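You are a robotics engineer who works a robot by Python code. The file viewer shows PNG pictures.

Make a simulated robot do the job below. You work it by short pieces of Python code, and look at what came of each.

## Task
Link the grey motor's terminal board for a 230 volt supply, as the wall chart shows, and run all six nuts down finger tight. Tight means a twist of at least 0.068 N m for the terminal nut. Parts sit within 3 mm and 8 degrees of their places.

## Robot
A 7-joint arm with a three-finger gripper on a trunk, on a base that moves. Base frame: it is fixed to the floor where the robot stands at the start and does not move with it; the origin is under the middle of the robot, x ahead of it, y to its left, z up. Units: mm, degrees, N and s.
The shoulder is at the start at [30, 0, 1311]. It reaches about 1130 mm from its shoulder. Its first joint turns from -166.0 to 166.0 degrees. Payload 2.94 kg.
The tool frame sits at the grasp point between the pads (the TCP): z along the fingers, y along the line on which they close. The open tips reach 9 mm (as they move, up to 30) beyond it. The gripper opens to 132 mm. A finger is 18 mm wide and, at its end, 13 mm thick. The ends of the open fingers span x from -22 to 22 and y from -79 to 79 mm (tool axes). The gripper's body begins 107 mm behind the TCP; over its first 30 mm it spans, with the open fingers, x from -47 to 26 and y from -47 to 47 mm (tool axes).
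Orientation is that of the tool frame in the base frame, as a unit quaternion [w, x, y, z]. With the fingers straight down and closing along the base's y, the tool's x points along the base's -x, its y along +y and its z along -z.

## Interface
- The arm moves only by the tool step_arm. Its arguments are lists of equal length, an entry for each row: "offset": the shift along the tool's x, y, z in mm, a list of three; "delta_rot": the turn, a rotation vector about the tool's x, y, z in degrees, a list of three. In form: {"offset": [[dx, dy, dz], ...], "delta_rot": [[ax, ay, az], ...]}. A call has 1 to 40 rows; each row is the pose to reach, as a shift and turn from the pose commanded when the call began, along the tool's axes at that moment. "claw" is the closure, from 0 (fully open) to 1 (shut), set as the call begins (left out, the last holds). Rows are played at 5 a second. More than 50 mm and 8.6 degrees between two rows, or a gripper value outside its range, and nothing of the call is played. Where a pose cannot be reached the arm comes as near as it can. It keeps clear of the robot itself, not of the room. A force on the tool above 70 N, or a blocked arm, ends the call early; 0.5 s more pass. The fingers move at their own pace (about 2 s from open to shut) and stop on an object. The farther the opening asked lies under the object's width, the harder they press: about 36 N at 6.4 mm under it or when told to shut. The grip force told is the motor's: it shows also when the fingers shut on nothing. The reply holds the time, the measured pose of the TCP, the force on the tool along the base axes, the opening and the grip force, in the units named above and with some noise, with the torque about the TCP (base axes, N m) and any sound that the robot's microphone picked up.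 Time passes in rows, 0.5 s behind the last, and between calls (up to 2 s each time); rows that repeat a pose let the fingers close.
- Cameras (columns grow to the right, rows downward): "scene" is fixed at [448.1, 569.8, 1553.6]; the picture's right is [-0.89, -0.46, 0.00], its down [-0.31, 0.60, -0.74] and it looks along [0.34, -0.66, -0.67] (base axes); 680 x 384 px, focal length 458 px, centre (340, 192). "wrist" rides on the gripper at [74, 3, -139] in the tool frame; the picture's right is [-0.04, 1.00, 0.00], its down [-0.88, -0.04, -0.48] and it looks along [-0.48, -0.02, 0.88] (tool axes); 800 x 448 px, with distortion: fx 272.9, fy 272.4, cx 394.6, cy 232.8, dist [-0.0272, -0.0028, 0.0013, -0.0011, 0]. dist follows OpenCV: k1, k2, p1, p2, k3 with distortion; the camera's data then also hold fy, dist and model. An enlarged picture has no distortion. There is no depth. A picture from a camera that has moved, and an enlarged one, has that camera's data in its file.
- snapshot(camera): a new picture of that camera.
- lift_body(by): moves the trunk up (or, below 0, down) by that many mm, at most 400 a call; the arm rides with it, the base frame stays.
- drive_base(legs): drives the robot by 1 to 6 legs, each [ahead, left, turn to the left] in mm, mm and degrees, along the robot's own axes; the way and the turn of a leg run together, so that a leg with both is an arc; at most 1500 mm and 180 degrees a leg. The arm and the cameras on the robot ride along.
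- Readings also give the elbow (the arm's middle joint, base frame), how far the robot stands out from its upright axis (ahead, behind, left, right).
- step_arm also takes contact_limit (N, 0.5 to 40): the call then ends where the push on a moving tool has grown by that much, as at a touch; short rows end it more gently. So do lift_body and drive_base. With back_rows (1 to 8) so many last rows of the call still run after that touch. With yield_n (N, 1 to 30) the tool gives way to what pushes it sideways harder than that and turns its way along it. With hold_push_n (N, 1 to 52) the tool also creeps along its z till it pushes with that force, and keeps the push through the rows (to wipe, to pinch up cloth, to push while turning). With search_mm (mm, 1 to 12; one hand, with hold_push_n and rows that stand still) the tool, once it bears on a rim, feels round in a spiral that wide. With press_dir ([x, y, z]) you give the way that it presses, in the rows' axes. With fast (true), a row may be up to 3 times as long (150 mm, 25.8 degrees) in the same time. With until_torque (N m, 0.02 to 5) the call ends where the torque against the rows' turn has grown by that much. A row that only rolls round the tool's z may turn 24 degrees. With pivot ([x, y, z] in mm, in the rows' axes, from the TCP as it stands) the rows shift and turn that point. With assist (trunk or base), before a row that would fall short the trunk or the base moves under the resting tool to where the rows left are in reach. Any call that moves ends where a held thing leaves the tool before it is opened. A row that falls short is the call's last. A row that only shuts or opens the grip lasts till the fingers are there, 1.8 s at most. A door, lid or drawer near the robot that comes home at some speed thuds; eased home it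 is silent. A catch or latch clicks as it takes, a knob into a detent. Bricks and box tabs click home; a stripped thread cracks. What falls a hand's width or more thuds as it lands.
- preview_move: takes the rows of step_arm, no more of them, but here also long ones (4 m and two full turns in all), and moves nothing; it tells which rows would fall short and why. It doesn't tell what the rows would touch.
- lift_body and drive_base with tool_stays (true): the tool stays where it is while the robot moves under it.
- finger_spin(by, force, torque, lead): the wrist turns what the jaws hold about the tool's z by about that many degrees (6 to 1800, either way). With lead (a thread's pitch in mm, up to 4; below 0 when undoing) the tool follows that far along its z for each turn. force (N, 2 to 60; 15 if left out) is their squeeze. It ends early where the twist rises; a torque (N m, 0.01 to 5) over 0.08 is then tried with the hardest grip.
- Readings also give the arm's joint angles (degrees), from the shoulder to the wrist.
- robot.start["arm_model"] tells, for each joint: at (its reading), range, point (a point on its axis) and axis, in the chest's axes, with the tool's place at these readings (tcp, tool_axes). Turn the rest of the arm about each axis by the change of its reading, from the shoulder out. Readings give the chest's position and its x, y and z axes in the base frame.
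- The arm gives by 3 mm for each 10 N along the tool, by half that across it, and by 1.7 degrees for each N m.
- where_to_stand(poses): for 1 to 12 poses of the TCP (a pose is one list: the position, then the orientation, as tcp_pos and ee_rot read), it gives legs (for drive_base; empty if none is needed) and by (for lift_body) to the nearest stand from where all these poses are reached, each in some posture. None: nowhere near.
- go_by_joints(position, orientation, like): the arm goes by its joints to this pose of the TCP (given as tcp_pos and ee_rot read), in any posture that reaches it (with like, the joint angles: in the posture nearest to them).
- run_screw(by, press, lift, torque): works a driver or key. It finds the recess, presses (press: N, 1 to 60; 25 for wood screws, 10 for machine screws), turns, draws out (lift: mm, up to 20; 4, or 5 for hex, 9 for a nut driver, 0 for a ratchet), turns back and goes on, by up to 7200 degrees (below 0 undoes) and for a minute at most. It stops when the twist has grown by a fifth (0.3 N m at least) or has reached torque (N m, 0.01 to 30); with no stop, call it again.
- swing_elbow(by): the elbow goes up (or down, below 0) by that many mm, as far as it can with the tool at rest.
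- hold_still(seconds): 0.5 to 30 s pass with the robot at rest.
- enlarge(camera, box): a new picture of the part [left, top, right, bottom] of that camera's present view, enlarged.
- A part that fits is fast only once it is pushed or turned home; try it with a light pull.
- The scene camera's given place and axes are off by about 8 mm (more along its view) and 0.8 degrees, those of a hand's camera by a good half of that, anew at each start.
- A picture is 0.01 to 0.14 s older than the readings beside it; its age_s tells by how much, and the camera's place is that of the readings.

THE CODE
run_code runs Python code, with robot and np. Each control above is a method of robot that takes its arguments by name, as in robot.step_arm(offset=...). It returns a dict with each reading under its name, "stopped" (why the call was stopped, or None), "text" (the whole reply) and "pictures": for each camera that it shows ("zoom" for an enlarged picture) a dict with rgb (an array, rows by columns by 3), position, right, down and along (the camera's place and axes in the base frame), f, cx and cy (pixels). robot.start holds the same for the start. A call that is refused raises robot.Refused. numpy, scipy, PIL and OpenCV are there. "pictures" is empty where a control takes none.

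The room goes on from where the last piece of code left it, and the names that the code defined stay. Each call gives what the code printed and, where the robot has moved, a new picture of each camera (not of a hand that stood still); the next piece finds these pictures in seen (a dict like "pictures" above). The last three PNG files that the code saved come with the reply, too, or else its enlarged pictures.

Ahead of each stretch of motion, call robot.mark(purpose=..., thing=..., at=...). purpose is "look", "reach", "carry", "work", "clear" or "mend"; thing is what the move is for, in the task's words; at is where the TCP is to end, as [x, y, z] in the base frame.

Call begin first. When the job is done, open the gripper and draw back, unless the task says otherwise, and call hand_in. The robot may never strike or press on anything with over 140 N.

Request:
begin()

```text
The code runs in /workdir/runs/start0.
time_s: 0.0
tcp_pos: [475.7, -269.1, 1219.4]
ee_rot: [-0.001, 0.0, 1.0, -0.001]
wrist_force: [-0.7, -1.1, -1.1]
wrist_torque: [0.02, 0.01, 0.0]
finger_gap: 132.0
grasp_force: 0.1
joint angles: [31.1, 8.0, 18.2, 102.3, 0.1, 51.4, -31.2]
elbow: [173.8, -85.1, 1714.2]
trunk travel left (down, up): [-375.0, 165.0]
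robot x, y, heading: [1.2, -0.9, -0.0]
stands out: [542.0, 270.0, 270.0, 356.0]
chest position: [5.2, -2.0, 1309.9]
chest axes: [[1.0, 0.0, -0.0036], [0.0, 1.0, 0.0009], [0.0036, -0.0009, 1.0]]
at 0 s; pictures: scene, wrist
```

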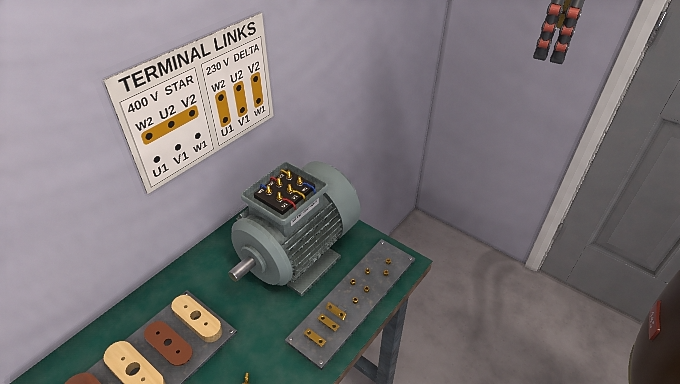

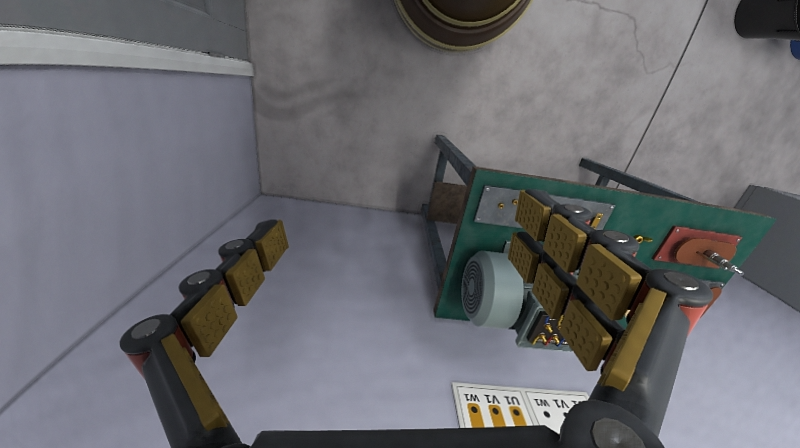

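```python
print(robot.start.keys())
print(robot.start['text'])
for k,v in robot.start['pictures'].items():
    print(k,{a:b for a,b in v.items() if a!='rgb'})
print(robot.start['arm_model'])
from PIL import Image
def save(p,n): Image.fromarray(p['rgb'].astype(np.uint8)).save(n)
z1=robot.enlarge(camera='scene',box=[235,155,335,225])['pictures']['zoom']
z2=robot.enlarge(camera='scene',box=[280,235,420,375])['pictures']['zoom']
z3=robot.enlarge(camera='scene',box=[95,5,285,200])['pictures']['zoom']
print({a:b for a,b in z1.items() if a!='rgb'}, z1['rgb'].shape)
```

```text
dict_keys(['stopped', 'text', 'time_s', 'tcp_pos', 'ee_rot', 'wrist_force', 'wrist_torque', 'finger_gap', 'grasp_force', 'joint angles', 'elbow', 'trunk travel left (down, up)', 'robot x, y, heading', 'stands out', 'chest position', 'chest axes', 'pictures', 'arm_model'])
time_s: 0.0
tcp_pos: [475.7, -269.1, 1219.4]
ee_rot: [-0.001, 0.0, 1.0, -0.001]
wrist_force: [-0.7, -1.1, -1.1]
wrist_torque: [0.02, 0.01, 0.0]
finger_gap: 132.0
grasp_force: 0.1
joint angles: [31.1, 8.0, 18.2, 102.3, 0.1, 51.4, -31.2]
elbow: [173.8, -85.1, 1714.2]
trunk travel left (down, up): [-375.0, 165.0]
robot x, y, heading: [1.2, -0.9, -0.0]
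stands out: [542.0, 270.0, 270.0, 356.0]
chest position: [5.2, -2.0, 1309.9]
chest axes: [[1.0, 0.0, -0.0036], [0.0, 1.0, 0.0009], [0.0036, -0.0009, 1.0]]
scene {'position': array([ 448.1,  569.8, 1553.6]), 'right': array([-0.8878, -0.4602,  0.    ]), 'down': array([-0.31  ,  0.5981, -0.7391]), 'along': array([ 0.3401, -0.6562, -0.6736]), 'f': 458.5, 'cx': 340.0, 'cy': 192.0, 'age_s': 0.099}
wrist {'position': array([ 403.4, -264.6, 1359.2]), 'right': array([0.0422, 0.9991, 0.002 ]), 'down': array([ 0.8789, -0.0382,  0.4755]), 'along': array([ 0.4752, -0.0183, -0.8797]), 'f': 272.9, 'cx': 394.6, 'cy': 232.8, 'fy': 272.4, 'dist': array([-0.0272, -0.0028,  0.0013, -0.0011,  0.    ]), 'model': 'radial', 'age_s': 0.041}
{'at': [31.12, 8.01, 18.17, 102.3, 0.09, 51.39, -31.18], 'range': [[-164.0, 164.0], [-84.0, 118.0], [-26.0, 95.0], [2.0, 147.0], [-164.0, 164.0], [-115.0, 115.0], [-172.0, 172.0]], 'point': [[25.9, 1.0, -176.8], [25.3, 1.2, 1.2], [51.1, -14.7, 222.7], [166.8, -84.8, 405.5], [277.7, -151.7, 356.3], [466.5, -265.4, 182.5], [466.9, -265.5, 112.5]], 'axis': [[0.0036, -0.0009, -1.0], [0.5168, 0.8561, 0.0011], [0.5168, 0.8561, 0.0011], [0.5168, 0.8561, 0.0011], [0.6725, -0.4052, -0.6194], [0.5177, 0.8556, 0.0024], [0.0062, -0.001, -1.0]], 'slides': [False, False, False, False, False, False, False], 'tcp': [468.1, -265.7, -85.5], 'tool_axes': [[-1.0, -0.0001, -0.0062], [0.0, 1.0, -0.001], [0.0062, -0.001, -1.0]]}
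{'position': array([ 448.1,  569.8, 1553.6]), 'right': array([-0.8878, -0.4602,  0.    ]), 'down': array([-0.31  ,  0.5981, -0.7391]), 'along': array([ 0.3401, -0.6562, -0.6736]), 'f': 2515.2, 'cx': 641.7, 'cy': 203.0, 'age_s': 0.099} (384, 680, 3)
at 0 s; pictures: 002_zoom.png, 003_zoom.png, 004_zoom.png
```

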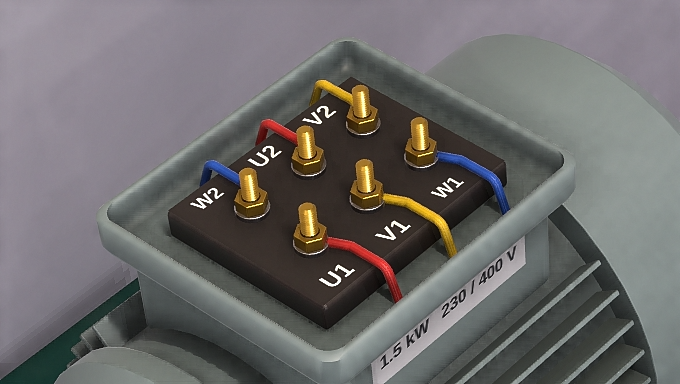

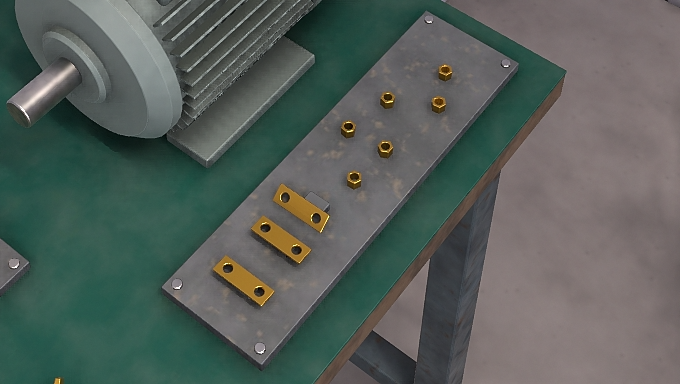

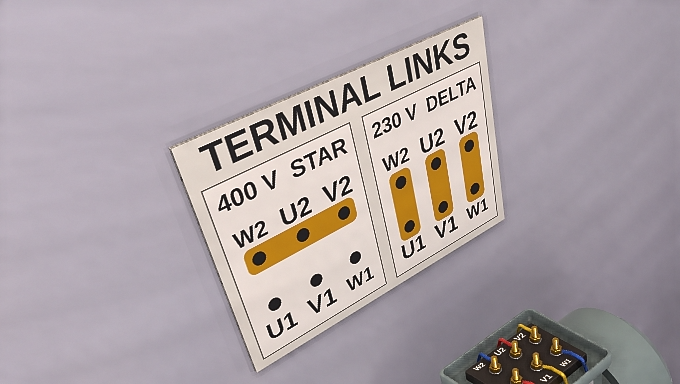

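```python
zl=robot.enlarge(camera='scene',box=[292,295,362,355])['pictures']['zoom']
zn=robot.enlarge(camera='scene',box=[335,250,405,310])['pictures']['zoom']
zw=robot.enlarge(camera='wrist',box=[460,170,660,370])['pictures']['zoom']
```

```text
at 0 s; pictures: 005_zoom.png, 006_zoom.png, 007_zoom.png
```

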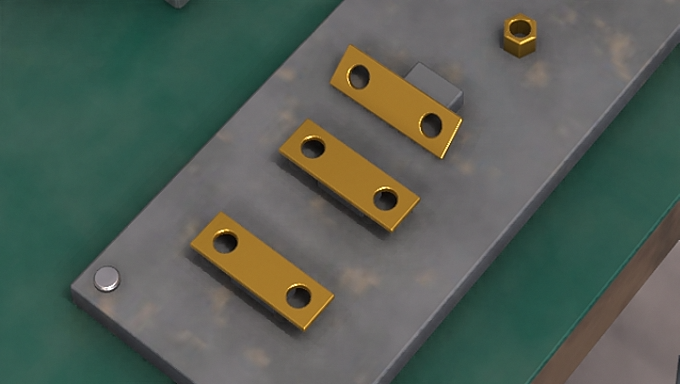

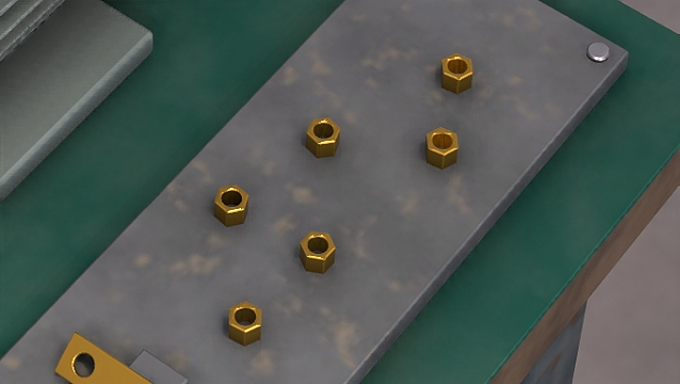

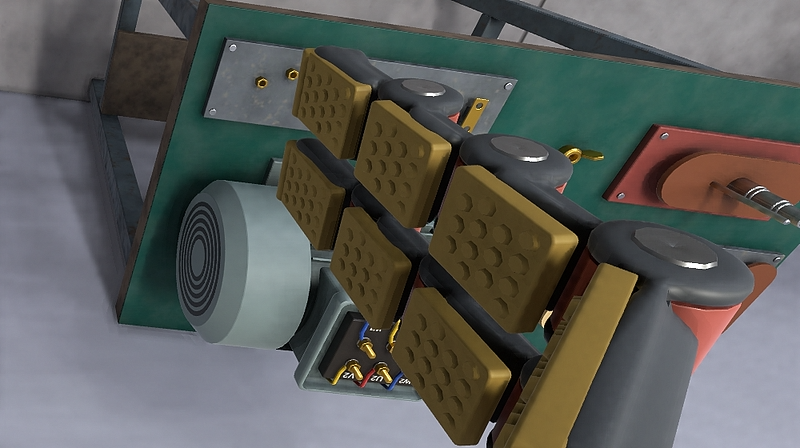

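```python
import cv2
from scipy.spatial.transform import Rotation as Rot
np.set_printoptions(precision=2,suppress=True,linewidth=150)
def ray(p,u,v):
    if 'dist' in p and p['dist'] is not None:
        K=np.array([[p['f'],0,p['cx']],[0,p.get('fy',p['f']),p['cy']],[0,0,1.]])
        x,y=cv2.undistortPoints(np.array([[[u,v]]],float),K,np.array(p['dist'],float))[0,0]
    else:
        x=(u-p['cx'])/p['f']; y=(v-p['cy'])/p['f']
    d=np.array(p['along'])+x*np.array(p['right'])+y*np.array(p['down'])
    return np.array(p['position'],float),d/np.linalg.norm(d)
def proj(p,X):
    d=np.array(X,float)-p['position']
    x=d@p['right']/(d@p['along']); y=d@p['down']/(d@p['along'])
    if 'dist' in p and p['dist'] is not None:
        k1,k2,p1,p2,k3=p['dist']; r2=x*x+y*y
        xx=x*(1+k1*r2+k2*r2*r2)+2*p1*x*y+p2*(r2+2*x*x); yy=y*(1+k1*r2+k2*r2*r2)+p1*(r2+2*y*y)+2*p2*x*y
        return np.array([p['cx']+p['f']*xx,p['cy']+p['fy']*yy])
    return np.array([p['cx']+p['f']*x,p['cy']+p['f']*y])
def tri(rs):
    A=np.zeros((3,3));b=np.zeros(3)
    for o,d in rs:
        M=np.eye(3)-np.outer(d,d);A+=M;b+=M@o
    X=np.linalg.solve(A,b)
    return X,[float(np.linalg.norm(np.cross(X-o,d))) for o,d in rs]
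def onz(p,u,v,z):
    o,d=ray(p,u,v);return o+d*(z-o[2])/d[2]
print('scr -y near',tri([ray(z2,506,63),ray(zw,233,47)]))
print('scr -y far',tri([ray(z2,429,19),ray(zw,213,112)]))
print('scr +y near',tri([ray(z2,260,348),ray(zw,508,86)]))
print('nut',tri([ray(z2,445,70),ray(zw,262,83)]))
print('V2 tip',tri([ray(z1,360,89),ray(zw,359,379)]))
print('W1 tip',tri([ray(z1,419,121),ray(zw,373,356)]))
print('U2 tip',tri([ray(z1,305,130),ray(zw,390,382)]))
```

```text
scr -y near (array([609.35, -64.93, 783.15]), [4.179949542454692, 4.1799495424546915])
scr -y far (array([681.31, -78.35, 784.99]), [4.595037967147374, 4.595037967147274])
scr +y near (array([665.24, 231.4 , 784.22]), [3.952045987712933, 3.952045987712807])
nut (array([647.88, -31.92, 789.18]), [4.408370969705895, 4.408370969706251])
V2 tip (array([850.84,  12.77, 994.01]), [5.2631943834410775, 5.263194383440934])
W1 tip (array([822.84,  18.8 , 993.99]), [4.56341158808303, 4.563411588082672])
U2 tip (array([855.19,  41.  , 994.82]), [5.177377709873601, 5.177377709873762])
at 0 s; pictures: none, as the robot has not moved
```

```python
studs={'W2':(247,172),'U2':(305,130),'V2':(360,89),'U1':(307,207),'V1':(364,163),'W1':(419,121)}
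for k,(u,v) in studs.items(): print(k,onz(z1,u,v,994))
for u,v in [(457,66),(442,140),(323,131),(231,198),(318,244),(245,316)]: print('nut',onz(zn,u,v,791))
for u,v in [(225,241),(298,295),(312,147),(385,198),(358,76),(431,124)]: print('hole',onz(zl,u,v,790))
for u,v in [(221,211),(335,295),(305,330),(190,243)]: print('corner',onz(zl,u,v,790))
for u,v in [(100,215),(345,42),(575,160),(335,365)]: print('box',onz(z1,u,v,985))
def q_down(yaw):
    # tool pointing down; yaw 0: x_tool=-X, y_tool=+Y
    R=Rot.from_euler('z',yaw,degrees=True)*Rot.from_quat([0,1,0,0])
    x,y,z,w=R.as_quat();return [w,x,y,z]
poses=[[640,190,790]+q_down(-10),[640,-30,790]+q_down(-10),[860,70,985]+q_down(-10),[850,10,985]+q_down(-10),[860,70,1080]+q_down(-10)]
print(robot.where_to_stand(poses=poses))
```

```text
W2 [855.06  71.79 994.  ]
U2 [849.64  44.69 994.  ]
V2 [844.64  17.49 994.  ]
U1 [827.72  77.18 994.  ]
V1 [822.71  49.89 994.  ]
W1 [817.56  22.74 994.  ]
nut [643.12 -29.16 791.  ]
nut [635.48   1.32 791.  ]
nut [671.23  15.75 791.  ]
nut [686.    53.41 791.  ]
nut [653.97  56.71 791.  ]
nut [662.6   91.23 791.  ]
hole [706.75 195.24 790.  ]
hole [679.68 200.44 790.  ]
hole [699.46 156.55 790.  ]
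hole [672.24 161.61 790.  ]
hole [698.99 128.66 790.  ]
hole [671.69 133.33 790.  ]
corner [712.68 187.37 790.  ]
corner [670.33 195.59 790.  ]
corner [672.66 208.97 790.  ]
corner [715.4  200.45 790.  ]
box [893.01 104.4  985.  ]
box [869.97 -11.43 985.  ]
box [765.49   7.   985.  ]
box [785.84 127.06 985.  ]
{'stopped': None, 'text': 'legs: [[150.0, 0.0, 0.0]]\nby: 0.0', 'legs': [[150.0, 0.0, 0.0]], 'by': 0.0, 'pictures': {}}
at 0 s; pictures: scene, wrist
```

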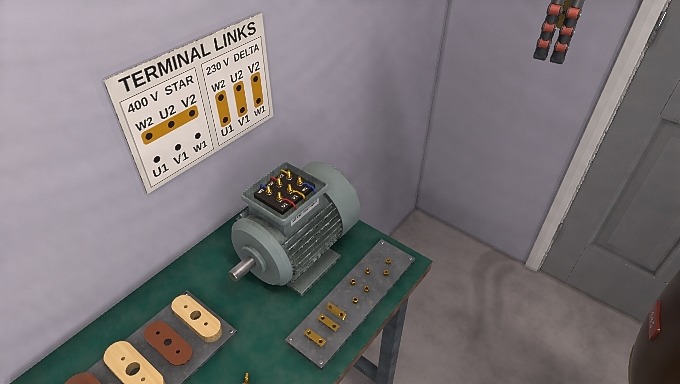

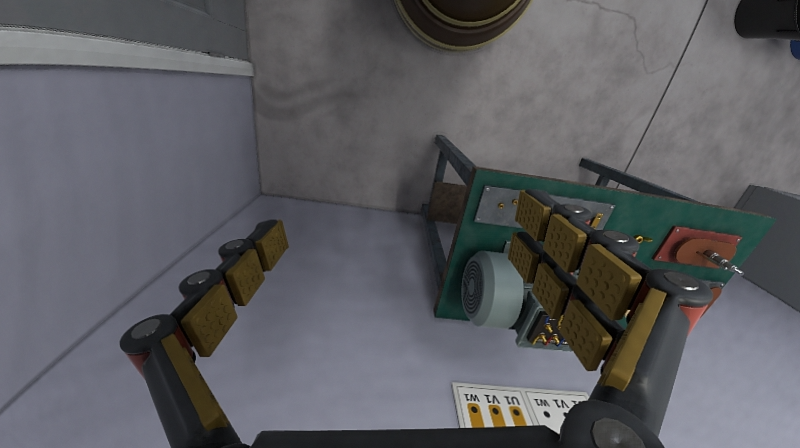

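```python
LOG=[]
def RofQ(q): return Rot.from_quat([q[1],q[2],q[3],q[0]])
def Rdown(yaw): return Rot.from_euler('z',yaw,degrees=True)*Rot.from_quat([0,1,0,0])
S={}
def upd(r):
    S['r']=r; S['p']=np.array(r['tcp_pos'],float); S['R']=RofQ(r['ee_rot']); LOG.append({k:v for k,v in r.items() if k!='pictures'}); return r
def yawtilt(R):
    M=R.as_matrix(); yaw=np.degrees(np.arctan2(-M[0,1],M[1,1])); return yaw,np.degrees(M[0,2]),np.degrees(M[1,2])
def show(r=None):
    r=r or S['r']
    print('t',r['time_s'],'p',r['tcp_pos'],'yaw/tilt',np.round(yawtilt(RofQ(r['ee_rot'])),2),'F',r['wrist_force'],'T',r['wrist_torque'],'gap',r['finger_gap'],'gf',r['grasp_force'],'stop',r['stopped'])
robot.mark(purpose='reach',thing='first link',at=[646,-269,1219])
r=upd(robot.drive_base(legs=[[170,0,0]]))
print(r['text'])
print(type(r['tcp_pos']),r['tcp_pos'],r['ee_rot'])
```

```text
time_s: 2.1
tcp_pos: [645.9, -269.7, 1221.0]
ee_rot: [0.0, 0.001, 1.0, 0.0]
wrist_force: [0.1, 0.1, -0.2]
wrist_torque: [0.0, -0.02, -0.02]
finger_gap: 132.0
grasp_force: 0.1
joint angles: [31.3, 7.8, 18.2, 102.5, 0.1, 51.4, -31.3]
elbow: [343.2, -84.8, 1719.0]
trunk travel left (down, up): [-375.0, 165.0]
robot x, y, heading: [173.1, -0.3, 0.1]
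stands out: [539.0, 279.0, 270.0, 356.0]
chest position: [173.9, -1.9, 1310.2]
chest axes: [[1.0, -0.0014, -0.0024], [0.0014, 1.0, 0.0008], [0.0024, -0.0008, 1.0]]
<class 'list'> [645.9, -269.7, 1221.0] [0.0, 0.001, 1.0, 0.0]
at 2 s; pictures: scene, wrist
```

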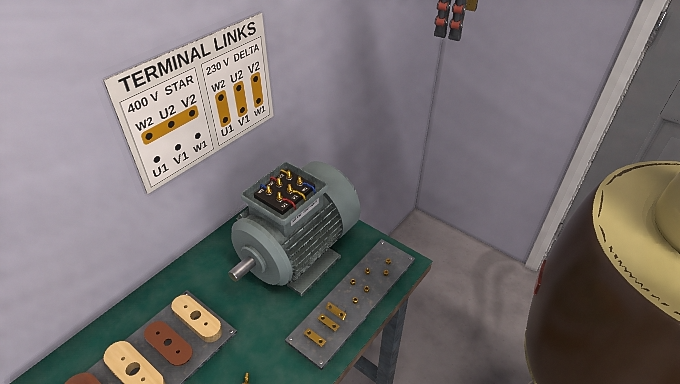

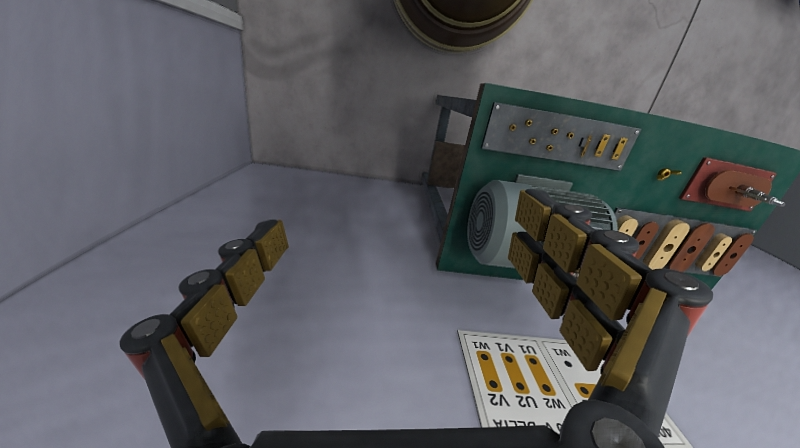

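```python
VIEWS={}
def keep(name,boxes=()):
    d={'p':S['p'].copy(),'R':S['R'],'gap':S['r']['finger_gap']}
    d['wrist']=robot.snapshot(camera='wrist')['pictures']['wrist']
    d['z']=[robot.enlarge(camera=c,box=b)['pictures']['zoom'] for c,b in boxes]
    VIEWS[name]=d; return d
v=keep('v1',[('wrist',[470,95,650,195])])
C={'p':S['p'].copy(),'R':Rdown(0.1)}   # commanded pose, tracked
from scipy.interpolate import CubicSpline, PchipInterpolator
from scipy.spatial.transform import Slerp
def rows_to(wps,R1=None,step=35,rstep=7,nmin=2,ease=True):
    p0,R0=C['p'],C['R']; R1=R0 if R1 is None else R1
    P=np.array([p0]+[np.array(w,float) for w in wps])
    d=np.r_[0,np.cumsum(np.maximum(np.linalg.norm(np.diff(P,axis=0),axis=1),1e-6))]
    f=PchipInterpolator(d,P,axis=0)
    rv=(R0.inv()*R1).as_rotvec(degrees=True)
    k=1.4 if ease else 1.0
    n=int(max(nmin,np.ceil(k*d[-1]/step),np.ceil(k*np.linalg.norm(rv)/rstep)))
    t=np.arange(1,n+1)/n
    s=(0.3*t+0.7*(3*t*t-2*t**3)) if ease else t
    off=[R0.inv().apply(f(si*d[-1])-p0).tolist() for si in s]
    rot=[(rv*si).tolist() for si in s]
    return off,rot,P[-1],R1
def move(wps,R1=None,hold=0,step=35,rstep=7,nmin=2,ease=True,**kw):
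    off,rot,p1,R1=rows_to(wps,R1,step,rstep,nmin,ease)
    off+= [off[-1]]*hold; rot+=[rot[-1]]*hold
    r=upd(robot.step_arm(offset=off,delta_rot=rot,**kw))
    if r['stopped'] is None: C['p']=p1.copy(); C['R']=R1
    else: C['p']=S['p'].copy(); C['R']=R1 if (R1.inv()*S['R']).magnitude()<0.02 else S['R']
    show(r); return r
off,rot,_,_=rows_to([[700,-60,1110],[690,198,900],[690,198,815]],Rdown(-10.7),step=45)
print(robot.preview_move(offset=off,delta_rot=rot)['text'])
robot.mark(purpose='reach',thing='first link',at=[700,-60,1110])
r=move([[700,-60,1110]],Rdown(-6),claw=0.75,step=45)
print(r['text'])
```

```text
every row is in reach
t 5.0 p [702.8, -58.6, 1110.0] yaw/tilt [-6.31 -0.23  0.01] F [0.0, 1.0, 0.8] T [-0.03, 0.02, 0.01] gap 32.5 gf 0.1 stop None
time_s: 5.0
tcp_pos: [702.8, -58.6, 1110.0]
ee_rot: [-0.002, 0.055, 0.998, 0.0]
wrist_force: [0.0, 1.0, 0.8]
wrist_torque: [-0.03, 0.02, 0.01]
finger_gap: 32.5
grasp_force: 0.1
joint angles: [6.6, 11.8, 25.3, 105.4, 0.0, 37.5, -0.5]
elbow: [413.3, -26.2, 1685.4]
joints allow a turn about the tool's z of: [170.0, -170.0]
trunk travel left (down, up): [-375.0, 165.0]
robot x, y, heading: [172.8, -0.4, 0.1]
stands out: [587.0, 279.0, 272.0, 270.0]
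chest position: [177.2, 0.4, 1310.4]
chest axes: [[1.0, -0.0014, -0.0042], [0.0014, 1.0, -0.0005], [0.0042, 0.0005, 1.0]]
at 5 s; pictures: scene, wrist, 013_zoom.png
```

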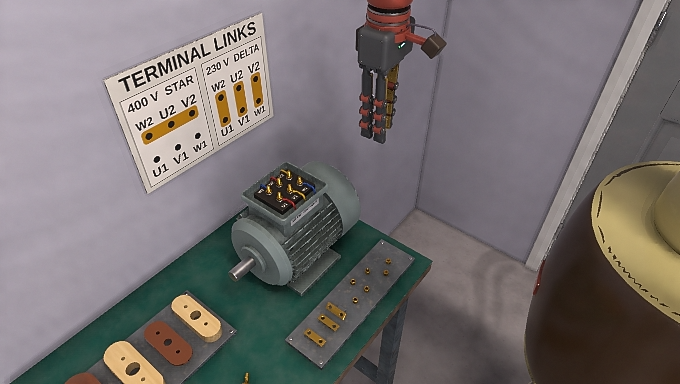

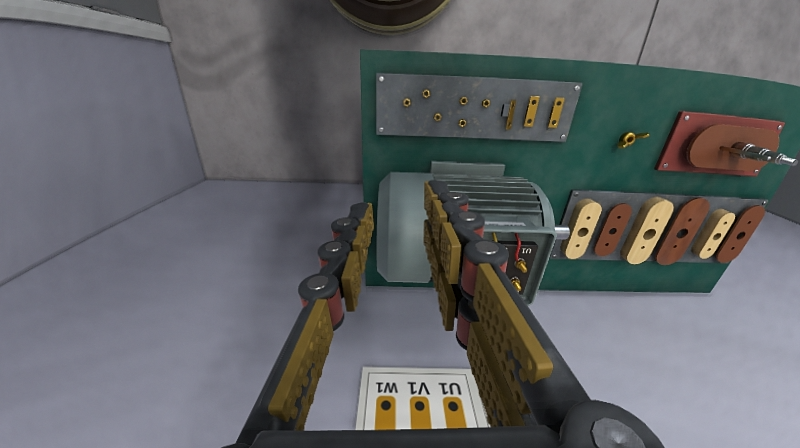

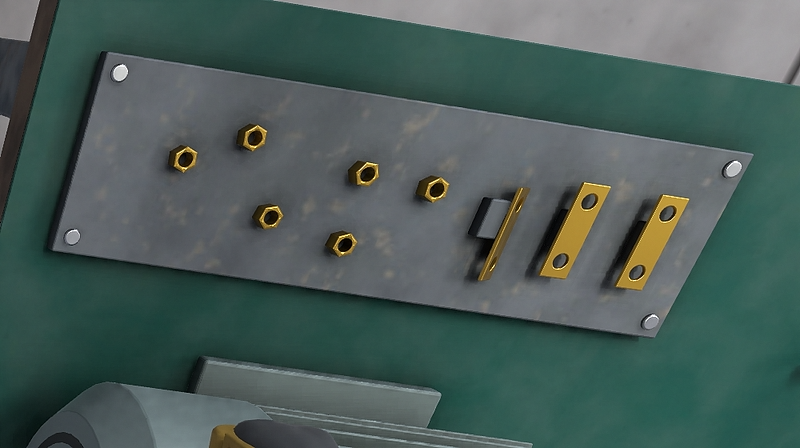

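```python
v=keep('v2',[('wrist',[370,60,590,150]),('scene',[335,60,435,150]),('wrist',[330,170,490,290])])
print(seen['wrist']['position'],seen['wrist']['along'])
```

```text
[ 628.8  -46.4 1249.5] [ 0.47 -0.07 -0.88]
at 5 s; pictures: 018_zoom.png, 019_zoom.png, 020_zoom.png
```

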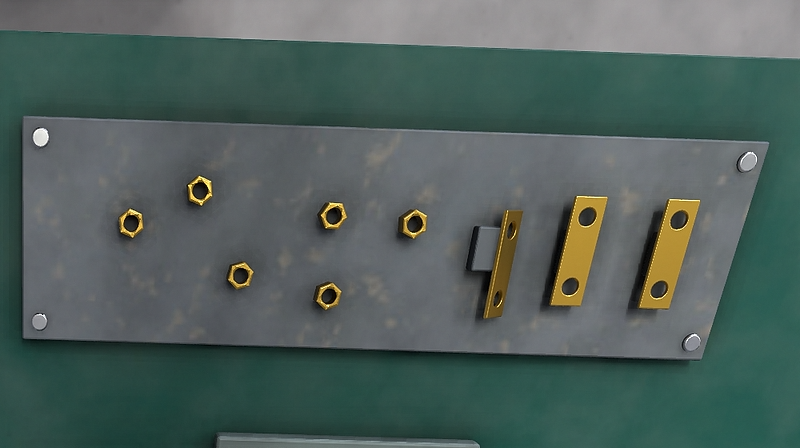

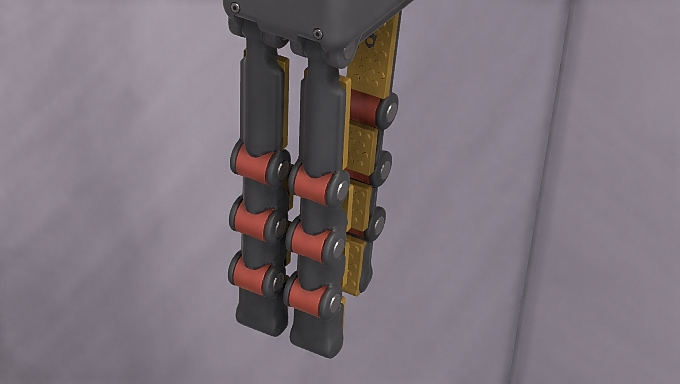

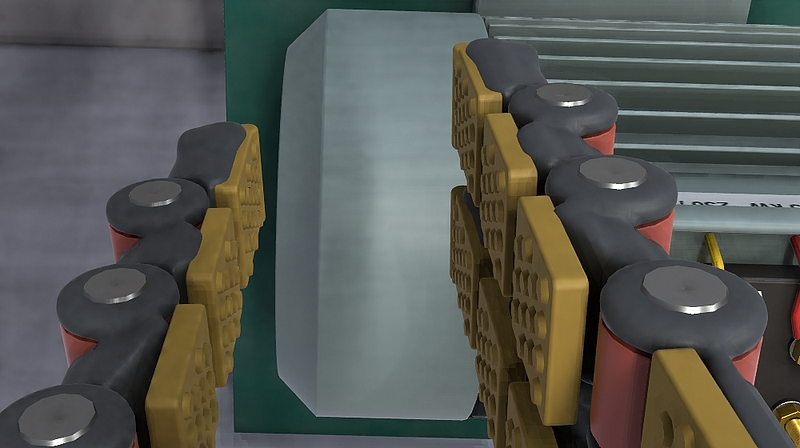

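```python
zf=robot.enlarge(camera='wrist',box=[345,172,455,262])['pictures']['zoom']
zs=robot.enlarge(camera='scene',box=[350,105,410,150])['pictures']['zoom']
def big(p,box,s,name,grid=20):
    from PIL import ImageDraw
    im=Image.fromarray(p['rgb'].astype(np.uint8)).crop(box).resize(((box[2]-box[0])*s,(box[3]-box[1])*s),Image.BICUBIC)
    d=ImageDraw.Draw(im)
    for u in range((box[0]//grid+1)*grid,box[2],grid):
        x=(u-box[0]+0.5)*s; d.line([x,0,x,8],fill=(0,255,255)); d.text((x+2,8),str(u),fill=(0,255,255))
    for v in range((box[1]//grid+1)*grid,box[3],grid):
        y=(v-box[1]+0.5)*s; d.line([0,y,8,y],fill=(0,255,255)); d.text((10,y-5),str(v),fill=(0,255,255))
    im.save(name); return im
big(zf,(220,20,600,400),3,'a.png'); big(zs,(100,20,560,384),2,'b.png')
print({a:b for a,b in zf.items() if a!='rgb'})
```

```text
{'position': array([ 628.8,  -46.4, 1249.5]), 'right': array([ 0.15,  0.99, -0.  ]), 'down': array([ 0.87, -0.13,  0.47]), 'along': array([ 0.47, -0.07, -0.88]), 'f': 1352.3, 'cx': 372.9, 'cy': 302.8, 'age_s': 0.038}
at 5 s; pictures: a.png, b.png
```

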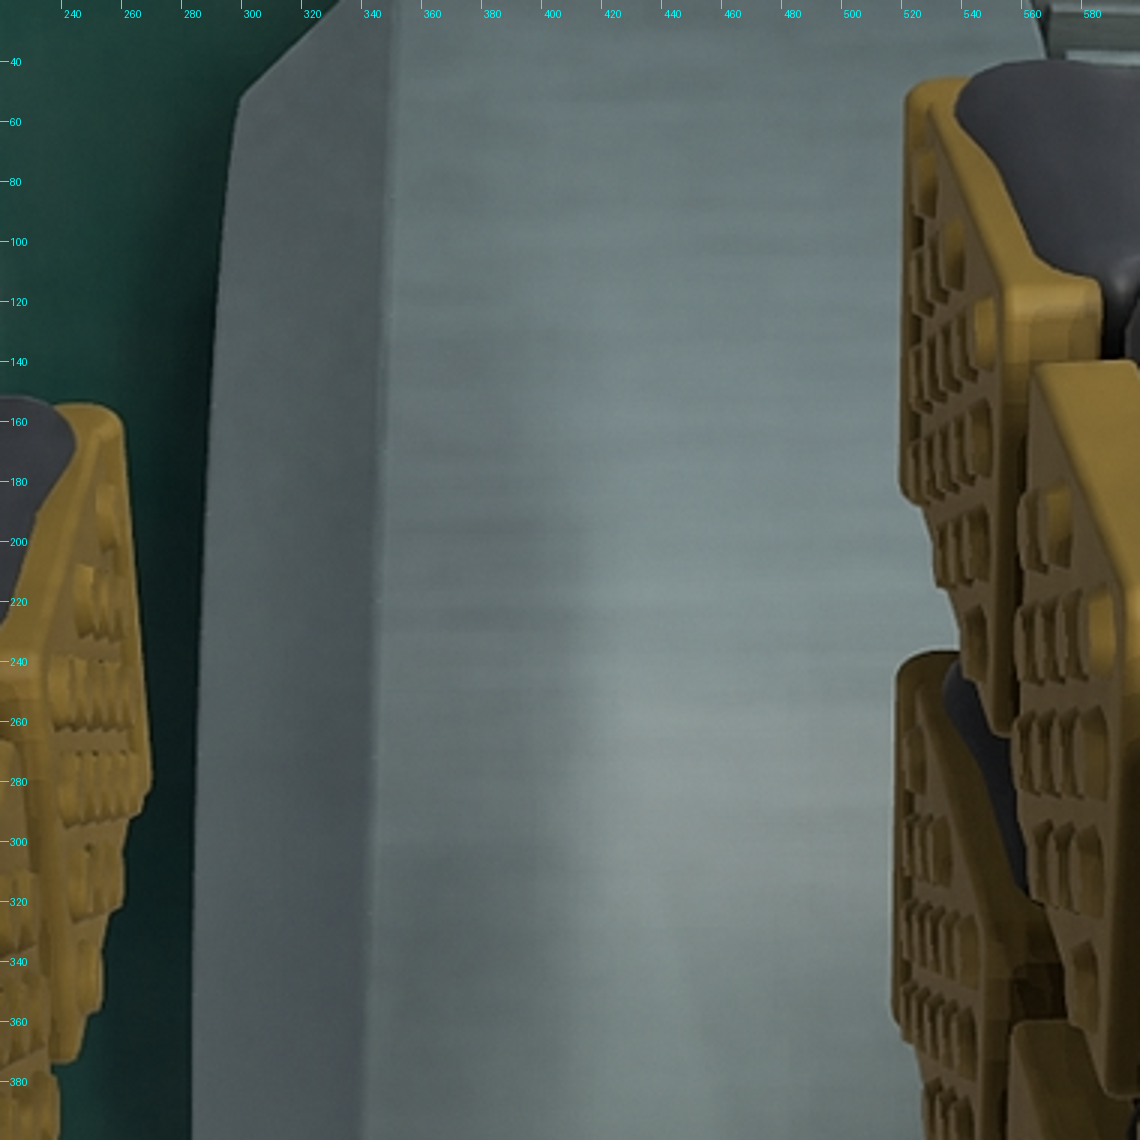

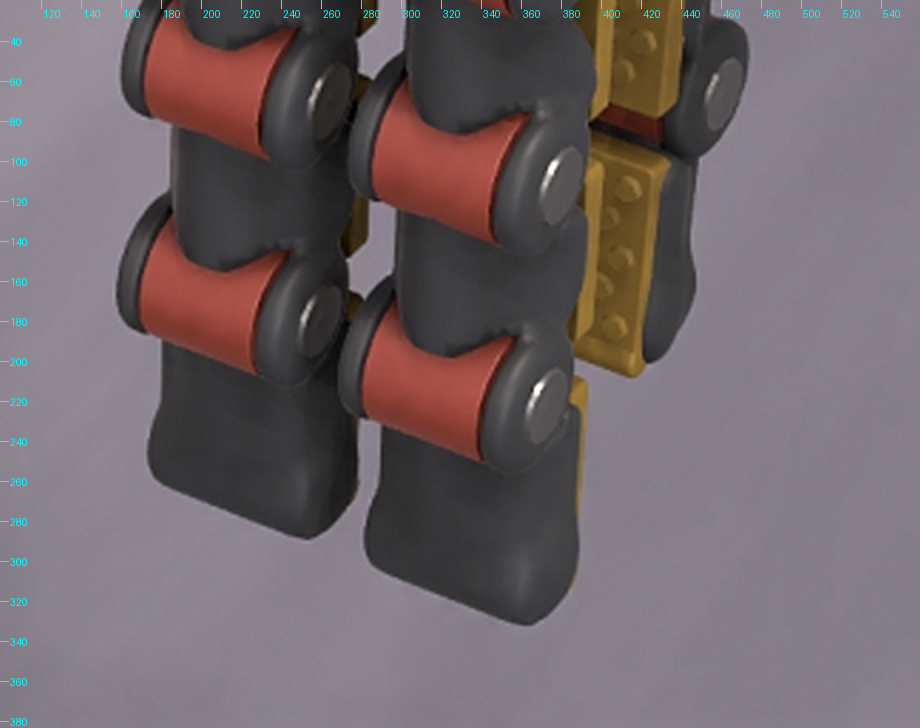

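```python
def to_tool(p,P,R):
    q=dict(p); q['position']=R.inv().apply(np.array(p['position'])-P)
    for k in('right','down','along'): q[k]=R.inv().apply(p[k])
    return q
zt=to_tool(zf,S['p'],S['R']); print(zt['position'],zt['right'],zt['down'],zt['along'])
def ony(p,u,v,y):
    o,d=ray(p,u,v);return o+d*(y-o[1])/d[1]
for dy in (0,-1,1,-2,2,-3,3):
    print(dy,'near',ony(zt,521,47,16.25+dy),ony(zt,519,187,16.25+dy),'far',ony(zt,518,238,16.25+dy),ony(zt,517,363,16.25+dy),'thumb',ony(zt,260,156,-16.25+dy),ony(zt,270,286,-16.25+dy))
a=VIEWS['v1']['z'][0]; b=VIEWS['v2']['z'][0]
pts={'n1':((445,68),(183,158),(132,222)),'n2':((438,100),(253,136),(201,189)),'n3':((387,96),(269,216),(241,274)),'n4':((348,126),(343,242),(329,294)),'n5':((386,146),(365,172),(334,214)),'n6':((354,177),(435,187),(415,222)),
's1':((506,63),(120,72),(41,137)),'s2':((429,19),(72,236),(40,321)),'s3':((260,348),(733,168),(748,161)),'s4':((177,285),(651,321),(692,342)),
'h1f':((227,268),(638,271),(659,289)),'h1n':((259,291),(668,213),(679,219)),'h2f':((265,227),(561,261),(570,287)),'h2n':((297,250),(590,200),(588,216))}
for k,(s_,a_,b_) in pts.items(): print(k,tri([ray(z2,*s_),ray(a,*a_),ray(b,*b_)]),tri([ray(a,*a_),ray(b,*b_)])[0])
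```

```text
[  75.45    3.96 -139.2 ] [-0.04  1.    0.  ] [-0.88 -0.04 -0.48] [-0.48 -0.02  0.88]
0 near [ 34.98  16.25 -14.39] [ 20.11  16.25 -13.55] far [ 14.1   16.25 -12.93] [ -1.    16.25 -12.91] thumb [ -0.34 -16.25  48.13] [-20.93 -16.25  45.7 ]
-1 near [ 38.27  15.25 -24.55] [ 24.62  15.25 -23.78] far [ 19.09  15.25 -23.2 ] [  5.22  15.25 -23.18] thumb [ -4.09 -17.25  57.39] [-25.7  -17.25  54.85]
1 near [31.69 17.25 -4.24] [15.61 17.25 -3.32] far [ 9.11 17.25 -2.65] [-7.22 17.25 -2.63] thumb [  3.41 -15.25  38.86] [-16.16 -15.25  36.55]
-2 near [ 41.57  14.25 -34.71] [ 29.12  14.25 -34.  ] far [ 24.09  14.25 -33.48] [ 11.44  14.25 -33.46] thumb [ -7.84 -18.25  66.66] [-30.47 -18.25  64.  ]
2 near [28.39 18.25  5.92] [11.1  18.25  6.9 ] far [ 4.11 18.25  7.63] [-13.45  18.25   7.65] thumb [  7.16 -14.25  29.59] [-11.4  -14.25  27.41]
-3 near [ 44.86  13.25 -44.87] [ 33.62  13.25 -44.23] far [ 29.08  13.25 -43.76] [ 17.67  13.25 -43.74] thumb [-11.59 -19.25  75.93] [-35.24 -19.25  73.14]
3 near [25.1  19.25 16.08] [ 6.6  19.25 17.13] far [-0.88 19.25 17.91] [-19.67  19.25  17.93] thumb [ 10.91 -13.25  20.33] [ -6.63 -13.25  18.26]
n1 (array([649.55, -32.39, 787.44]), [4.993539813975732, 3.3527462355393176, 2.4223923388201882]) [652.48 -30.64 782.27]
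n2 (array([641.66,  -1.4 , 787.38]), [4.498160126958632, 3.0310470199803623, 2.147786595777826]) [644.21   0.43 782.79]
n3 (array([677.79,  12.87, 787.74]), [4.610171686812139, 3.2628941347941214, 2.0012807046963856]) [680.71  14.74 783.44]
n4 (array([691.92,  51.26, 787.42]), [4.565303301594549, 3.041248459777565, 2.0265030549713523]) [694.95  53.43 783.14]
n5 (array([659.74,  54.53, 787.  ]), [5.093890594535096, 3.3265990575209905, 2.2617286997431374]) [662.73  56.75 782.83]
n6 (array([668.4 ,  89.34, 786.91]), [4.605641567049133, 2.979537827604322, 2.0078634795192523]) [671.15  91.52 783.34]
s1 (array([611.45, -65.16, 779.8 ]), [5.6918677672812255, 3.697976111243375, 2.149164090823312]) [614.27 -64.43 779.11]
s2 (array([683.59, -78.84, 781.25]), [5.796141416485619, 3.767725100772759, 2.401060218800372]) [686.95 -77.86 778.3 ]
s3 (array([666.85, 231.53, 781.64]), [4.821589018672156, 3.114936210987868, 1.80506852447985]) [669.24 232.15 781.74]
s4 (array([738.83, 217.91, 782.17]), [5.262797117976765, 3.403342865818837, 1.9393243746858768]) [741.69 219.12 781.6 ]
h1f (array([711.67, 195.72, 790.71]), [4.5789452347202015, 2.913921756888545, 1.7112038681935395]) [713.93 196.2  791.  ]
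h1n (array([684.41, 200.7 , 790.57]), [4.747397040306791, 3.2378236313886046, 1.6064256063912052]) [686.71 201.05 791.05]
h2f (array([704.65, 156.5 , 790.95]), [5.08178316572442, 3.320029394829567, 1.844094668359371]) [707.25 157.26 790.81]
h2n (array([676.83, 161.97, 790.22]), [5.154587931048213, 3.1985320608697583, 2.08581903044273]) [679.59 163.41 788.94]
at 5 s; pictures: none, as the robot has not moved
```

```python
robot.mark(purpose='reach',thing='first link',at=[675,110,950])
r=move([[675,110,950]],Rdown(-10.7),step=45)
v=keep('v3',[('wrist',[200,60,400,190]),('wrist',[380,60,580,190])])
```

```text
t 7.2 p [677.6, 112.5, 949.1] yaw/tilt [-10.78  -0.25  -0.21] F [0.0, -0.5, -0.1] T [0.02, -0.02, 0.02] gap 32.5 gf 0.0 stop None
at 7 s; pictures: scene, wrist, 025_zoom.png, 026_zoom.png
```

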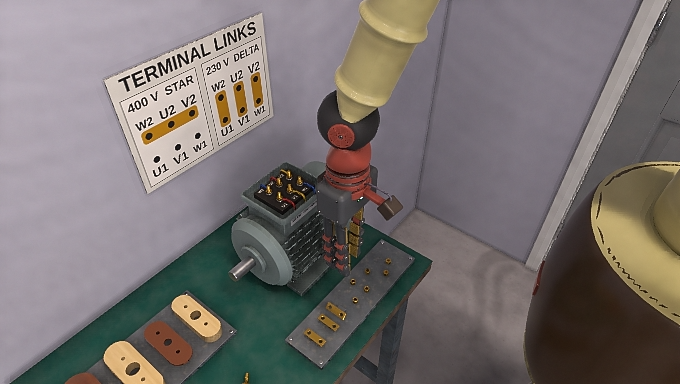

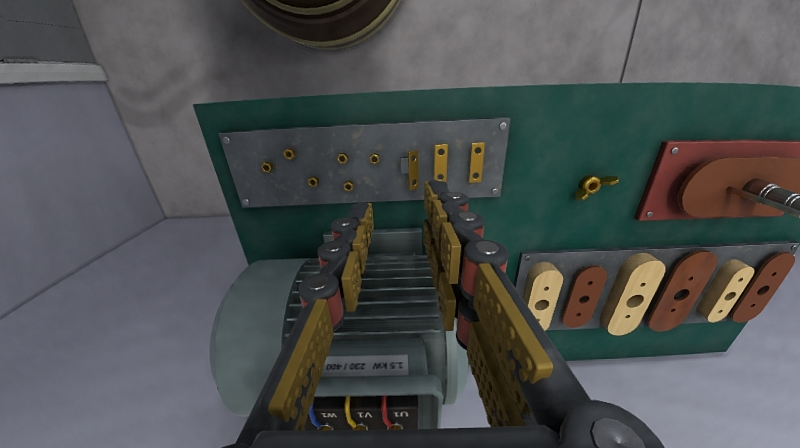

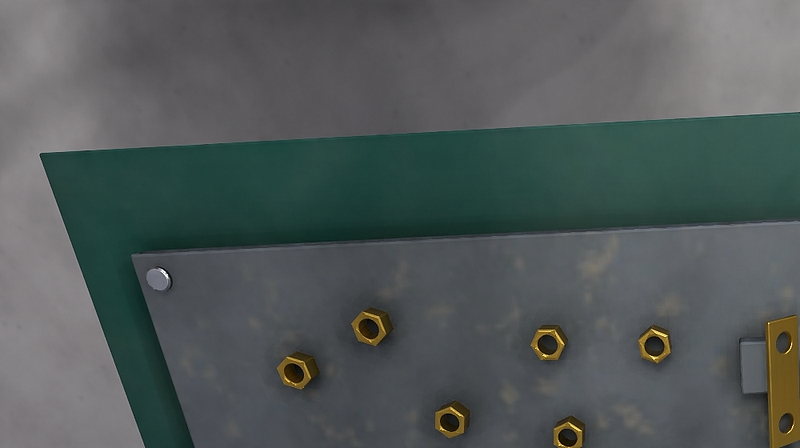

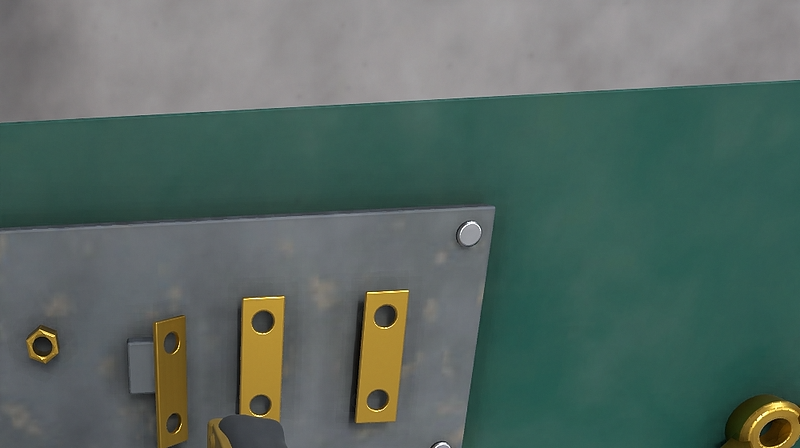

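```python
np.set_printoptions(precision=4,suppress=True,linewidth=150)
for i in range(4):
    p=robot.snapshot(camera='wrist'); print(p.keys() if i==0 else '',p['pictures']['wrist']['position'],p['pictures']['wrist']['along'],p['pictures']['wrist']['right'])
for z in VIEWS['v3']['z']: print(z['position'],z['along'])
np.set_printoptions(precision=2,suppress=True,linewidth=150)
v=keep('v3',[('wrist',[215,125,395,215]),('wrist',[375,115,515,200])])
```

```text
dict_keys(['stopped', 'text', 'taken', 'pictures']) [ 605.3  129.6 1089. ] [ 0.4604 -0.1118 -0.8806] [ 0.2297  0.9732 -0.0034]
 [ 605.3  129.6 1089. ] [ 0.4604 -0.1118 -0.8806] [ 0.2297  0.9732 -0.0034]
 [ 605.3  129.6 1089. ] [ 0.4604 -0.1118 -0.8806] [ 0.2297  0.9732 -0.0034]
 [ 605.3  129.6 1089. ] [ 0.4604 -0.1118 -0.8806] [ 0.2297  0.9732 -0.0034]
[ 605.3  129.6 1089. ] [ 0.4604 -0.1118 -0.8806]
[ 605.3  129.6 1089. ] [ 0.4604 -0.1118 -0.8806]
at 7 s; pictures: 033_zoom.png, 034_zoom.png
```

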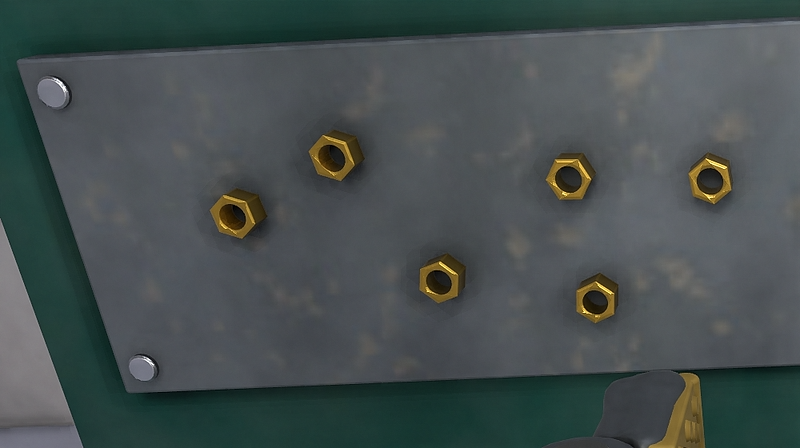

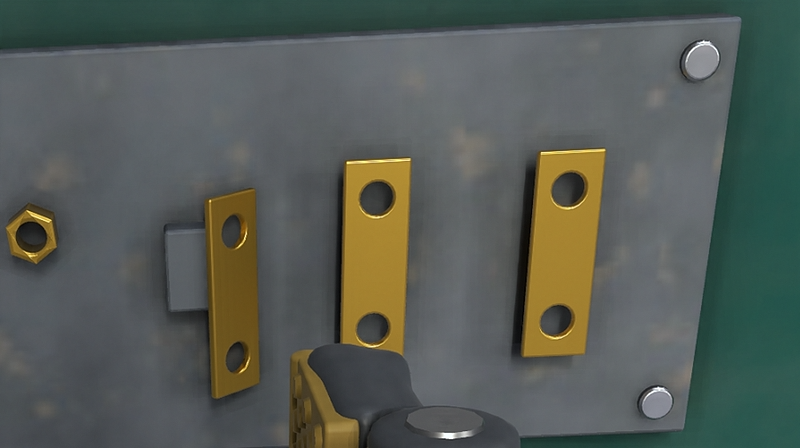

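```python
robot.mark(purpose='reach',thing='first link',at=[695,196,850])
r=move([[690,185,885],[694,195,850]],Rdown(-10.7),step=35,hold=1)
v=keep('v4',[('wrist',[250,130,450,242]),('wrist',[100,130,300,242]),('scene',[280,280,380,375])])
```

```text
t 9.4 p [696.7, 196.9, 849.8] yaw/tilt [-10.78  -0.25  -0.21] F [-0.1, 0.8, 0.8] T [-0.02, -0.01, -0.01] gap 32.5 gf 0.0 stop None
at 9 s; pictures: scene, wrist, 037_zoom.png, 038_zoom.png, 039_zoom.png
```

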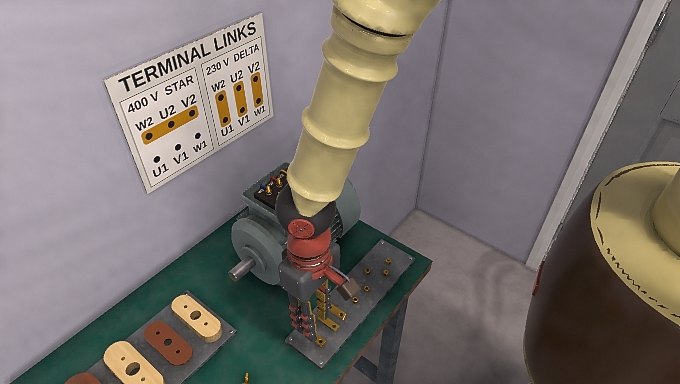

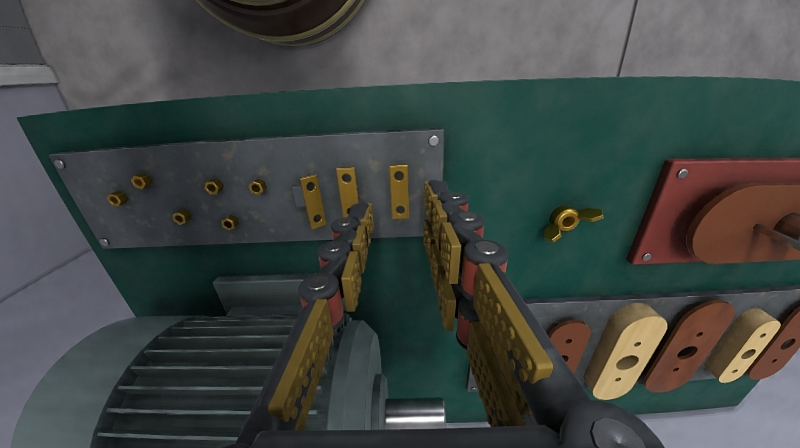

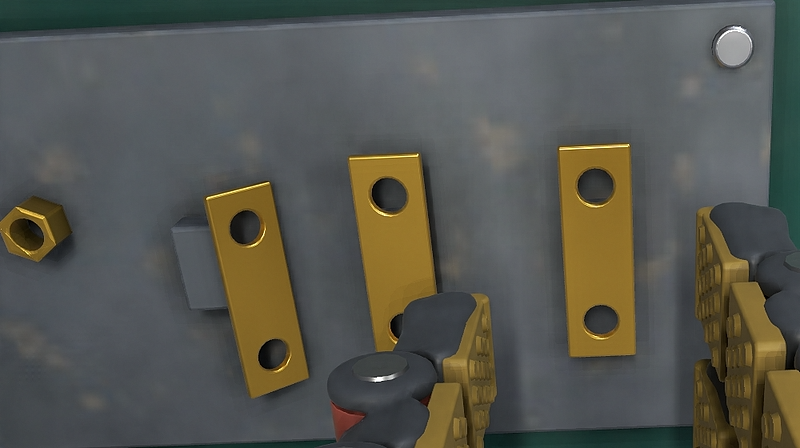

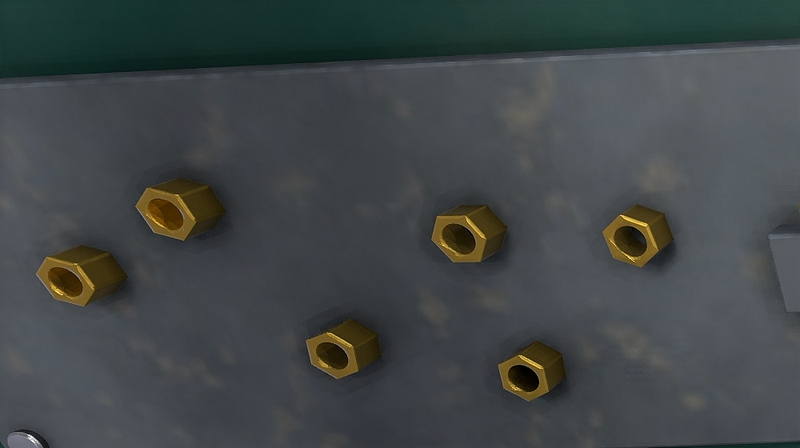

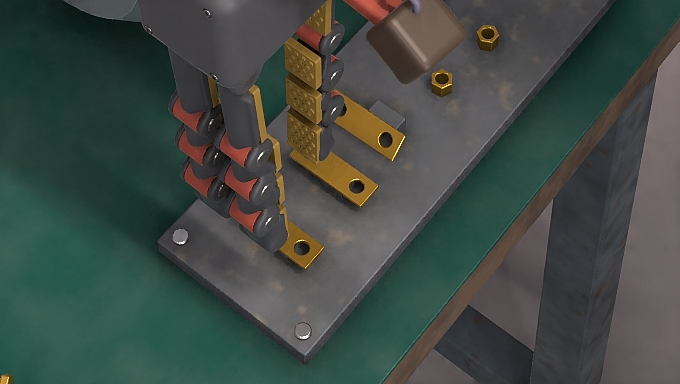

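```python
np.set_printoptions(precision=4,suppress=True,linewidth=170)
VIEWS['v0']={'p':np.array(robot.start['tcp_pos']),'R':RofQ(robot.start['ee_rot']),'wrist':robot.start['pictures']['wrist'],'z':[zw],'gap':132}
for k in ['v0','v1','v2','v3','v4']:
    d=VIEWS[k]; t=to_tool(d['wrist'],d['p'],d['R']); print(k,t['position'],t['right'],t['along'])
for l in LOG: print(l['tcp_pos'],l['ee_rot'],l['joint angles'],l['chest position'],l['chest axes'],l['robot x, y, heading'])
print(robot.snapshot(camera='wrist')['text'])
print([m for m in dir(robot) if not m.startswith('_')])
```

```text
v0 [  72.5795    4.2205 -139.6638] [-0.0422  0.9991 -0.0041] [-0.477  -0.0165  0.8788]
v1 [  73.8101    4.9524 -138.7   ] [-0.0431  0.9991 -0.0001] [-0.4751 -0.0204  0.8796]
v2 [  75.4493    3.9638 -139.2005] [-0.044   0.999   0.0003] [-0.4757 -0.0212  0.8794]
v3 [  74.7265    2.6627 -139.6445] [-0.0436  0.999  -0.0011] [-0.4764 -0.0199  0.879 ]
v4 [  73.4473    2.9085 -139.0501] [-0.0429  0.9991  0.0025] [-0.4748 -0.0226  0.8798]
[645.9, -269.7, 1221.0] [0.0, 0.001, 1.0, 0.0] [31.3, 7.8, 18.2, 102.5, 0.1, 51.4, -31.3] [173.9, -1.9, 1310.2] [[1.0, -0.0014, -0.0024], [0.0014, 1.0, 0.0008], [0.0024, -0.0008, 1.0]] [173.1, -0.3, 0.1]
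[702.8, -58.6, 1110.0] [-0.002, 0.055, 0.998, 0.0] [6.6, 11.8, 25.3, 105.4, 0.0, 37.5, -0.5] [177.2, 0.4, 1310.4] [[1.0, -0.0014, -0.0042], [0.0014, 1.0, -0.0005], [0.0042, 0.0005, 1.0]] [172.8, -0.4, 0.1]
[677.6, 112.5, 949.1] [-0.002, 0.094, 0.996, -0.002] [-13.4, 24.4, 34.3, 101.6, -0.5, 19.7, 24.6] [177.5, 2.5, 1310.5] [[1.0, -0.0014, -0.0046], [0.0014, 1.0, -0.0018], [0.0046, 0.0018, 1.0]] [172.8, -0.4, 0.1]
[696.7, 196.9, 849.8] [-0.002, 0.094, 0.996, -0.002] [-21.8, 39.2, 35.1, 88.8, -0.4, 16.9, 32.8] [177.8, 2.7, 1310.1] [[1.0, -0.0014, -0.0052], [0.0014, 1.0, -0.0028], [0.0052, 0.0028, 1.0]] [172.8, -0.4, 0.1]
taken
['Refused', 'start']
at 9 s; pictures: none, as the robot has not moved
```

```python
r=upd(robot.hold_still(seconds=0.5)); show(r); print(r['chest position'],r['chest axes'],r['ee_rot'])
p=robot.snapshot(camera='wrist')['pictures']['wrist']; print(p['position'],p['along'],p['right'])
print(VIEWS['v4']['wrist']['position'],VIEWS['v4']['wrist']['along'],VIEWS['v4']['wrist']['right'])
for z in VIEWS['v4']['z']: print(z['position'])
print(seen['wrist']['position'])
t=to_tool(p,S['p'],S['R']); print(t['position'])
```

```text
t 9.9 p [696.6, 196.8, 850.0] yaw/tilt [-10.78  -0.25  -0.21] F [1.2, 0.8, 0.9] T [-0.01, 0.02, -0.01] gap 32.5 gf 0.1 stop None
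[177.7, 2.7, 1310.1] [[1.0, -0.0015, -0.0051], [0.0014, 1.0, -0.0028], [0.0051, 0.0028, 1.0]] [-0.002, 0.094, 0.996, -0.002]
[625.5 213.9 989.3] [ 0.4585 -0.1141 -0.8814] [ 0.2289  0.9734 -0.0069]
[625.7 214.  989.1] [ 0.4584 -0.1142 -0.8814] [ 0.229   0.9734 -0.007 ]
[625.7 214.  989.1]
[625.7 214.  989.1]
[ 448.1  569.8 1553.6]
[625.7 214.  989.1]
[  73.5455    2.8898 -139.0497]
at 10 s; pictures: scene, wrist
```

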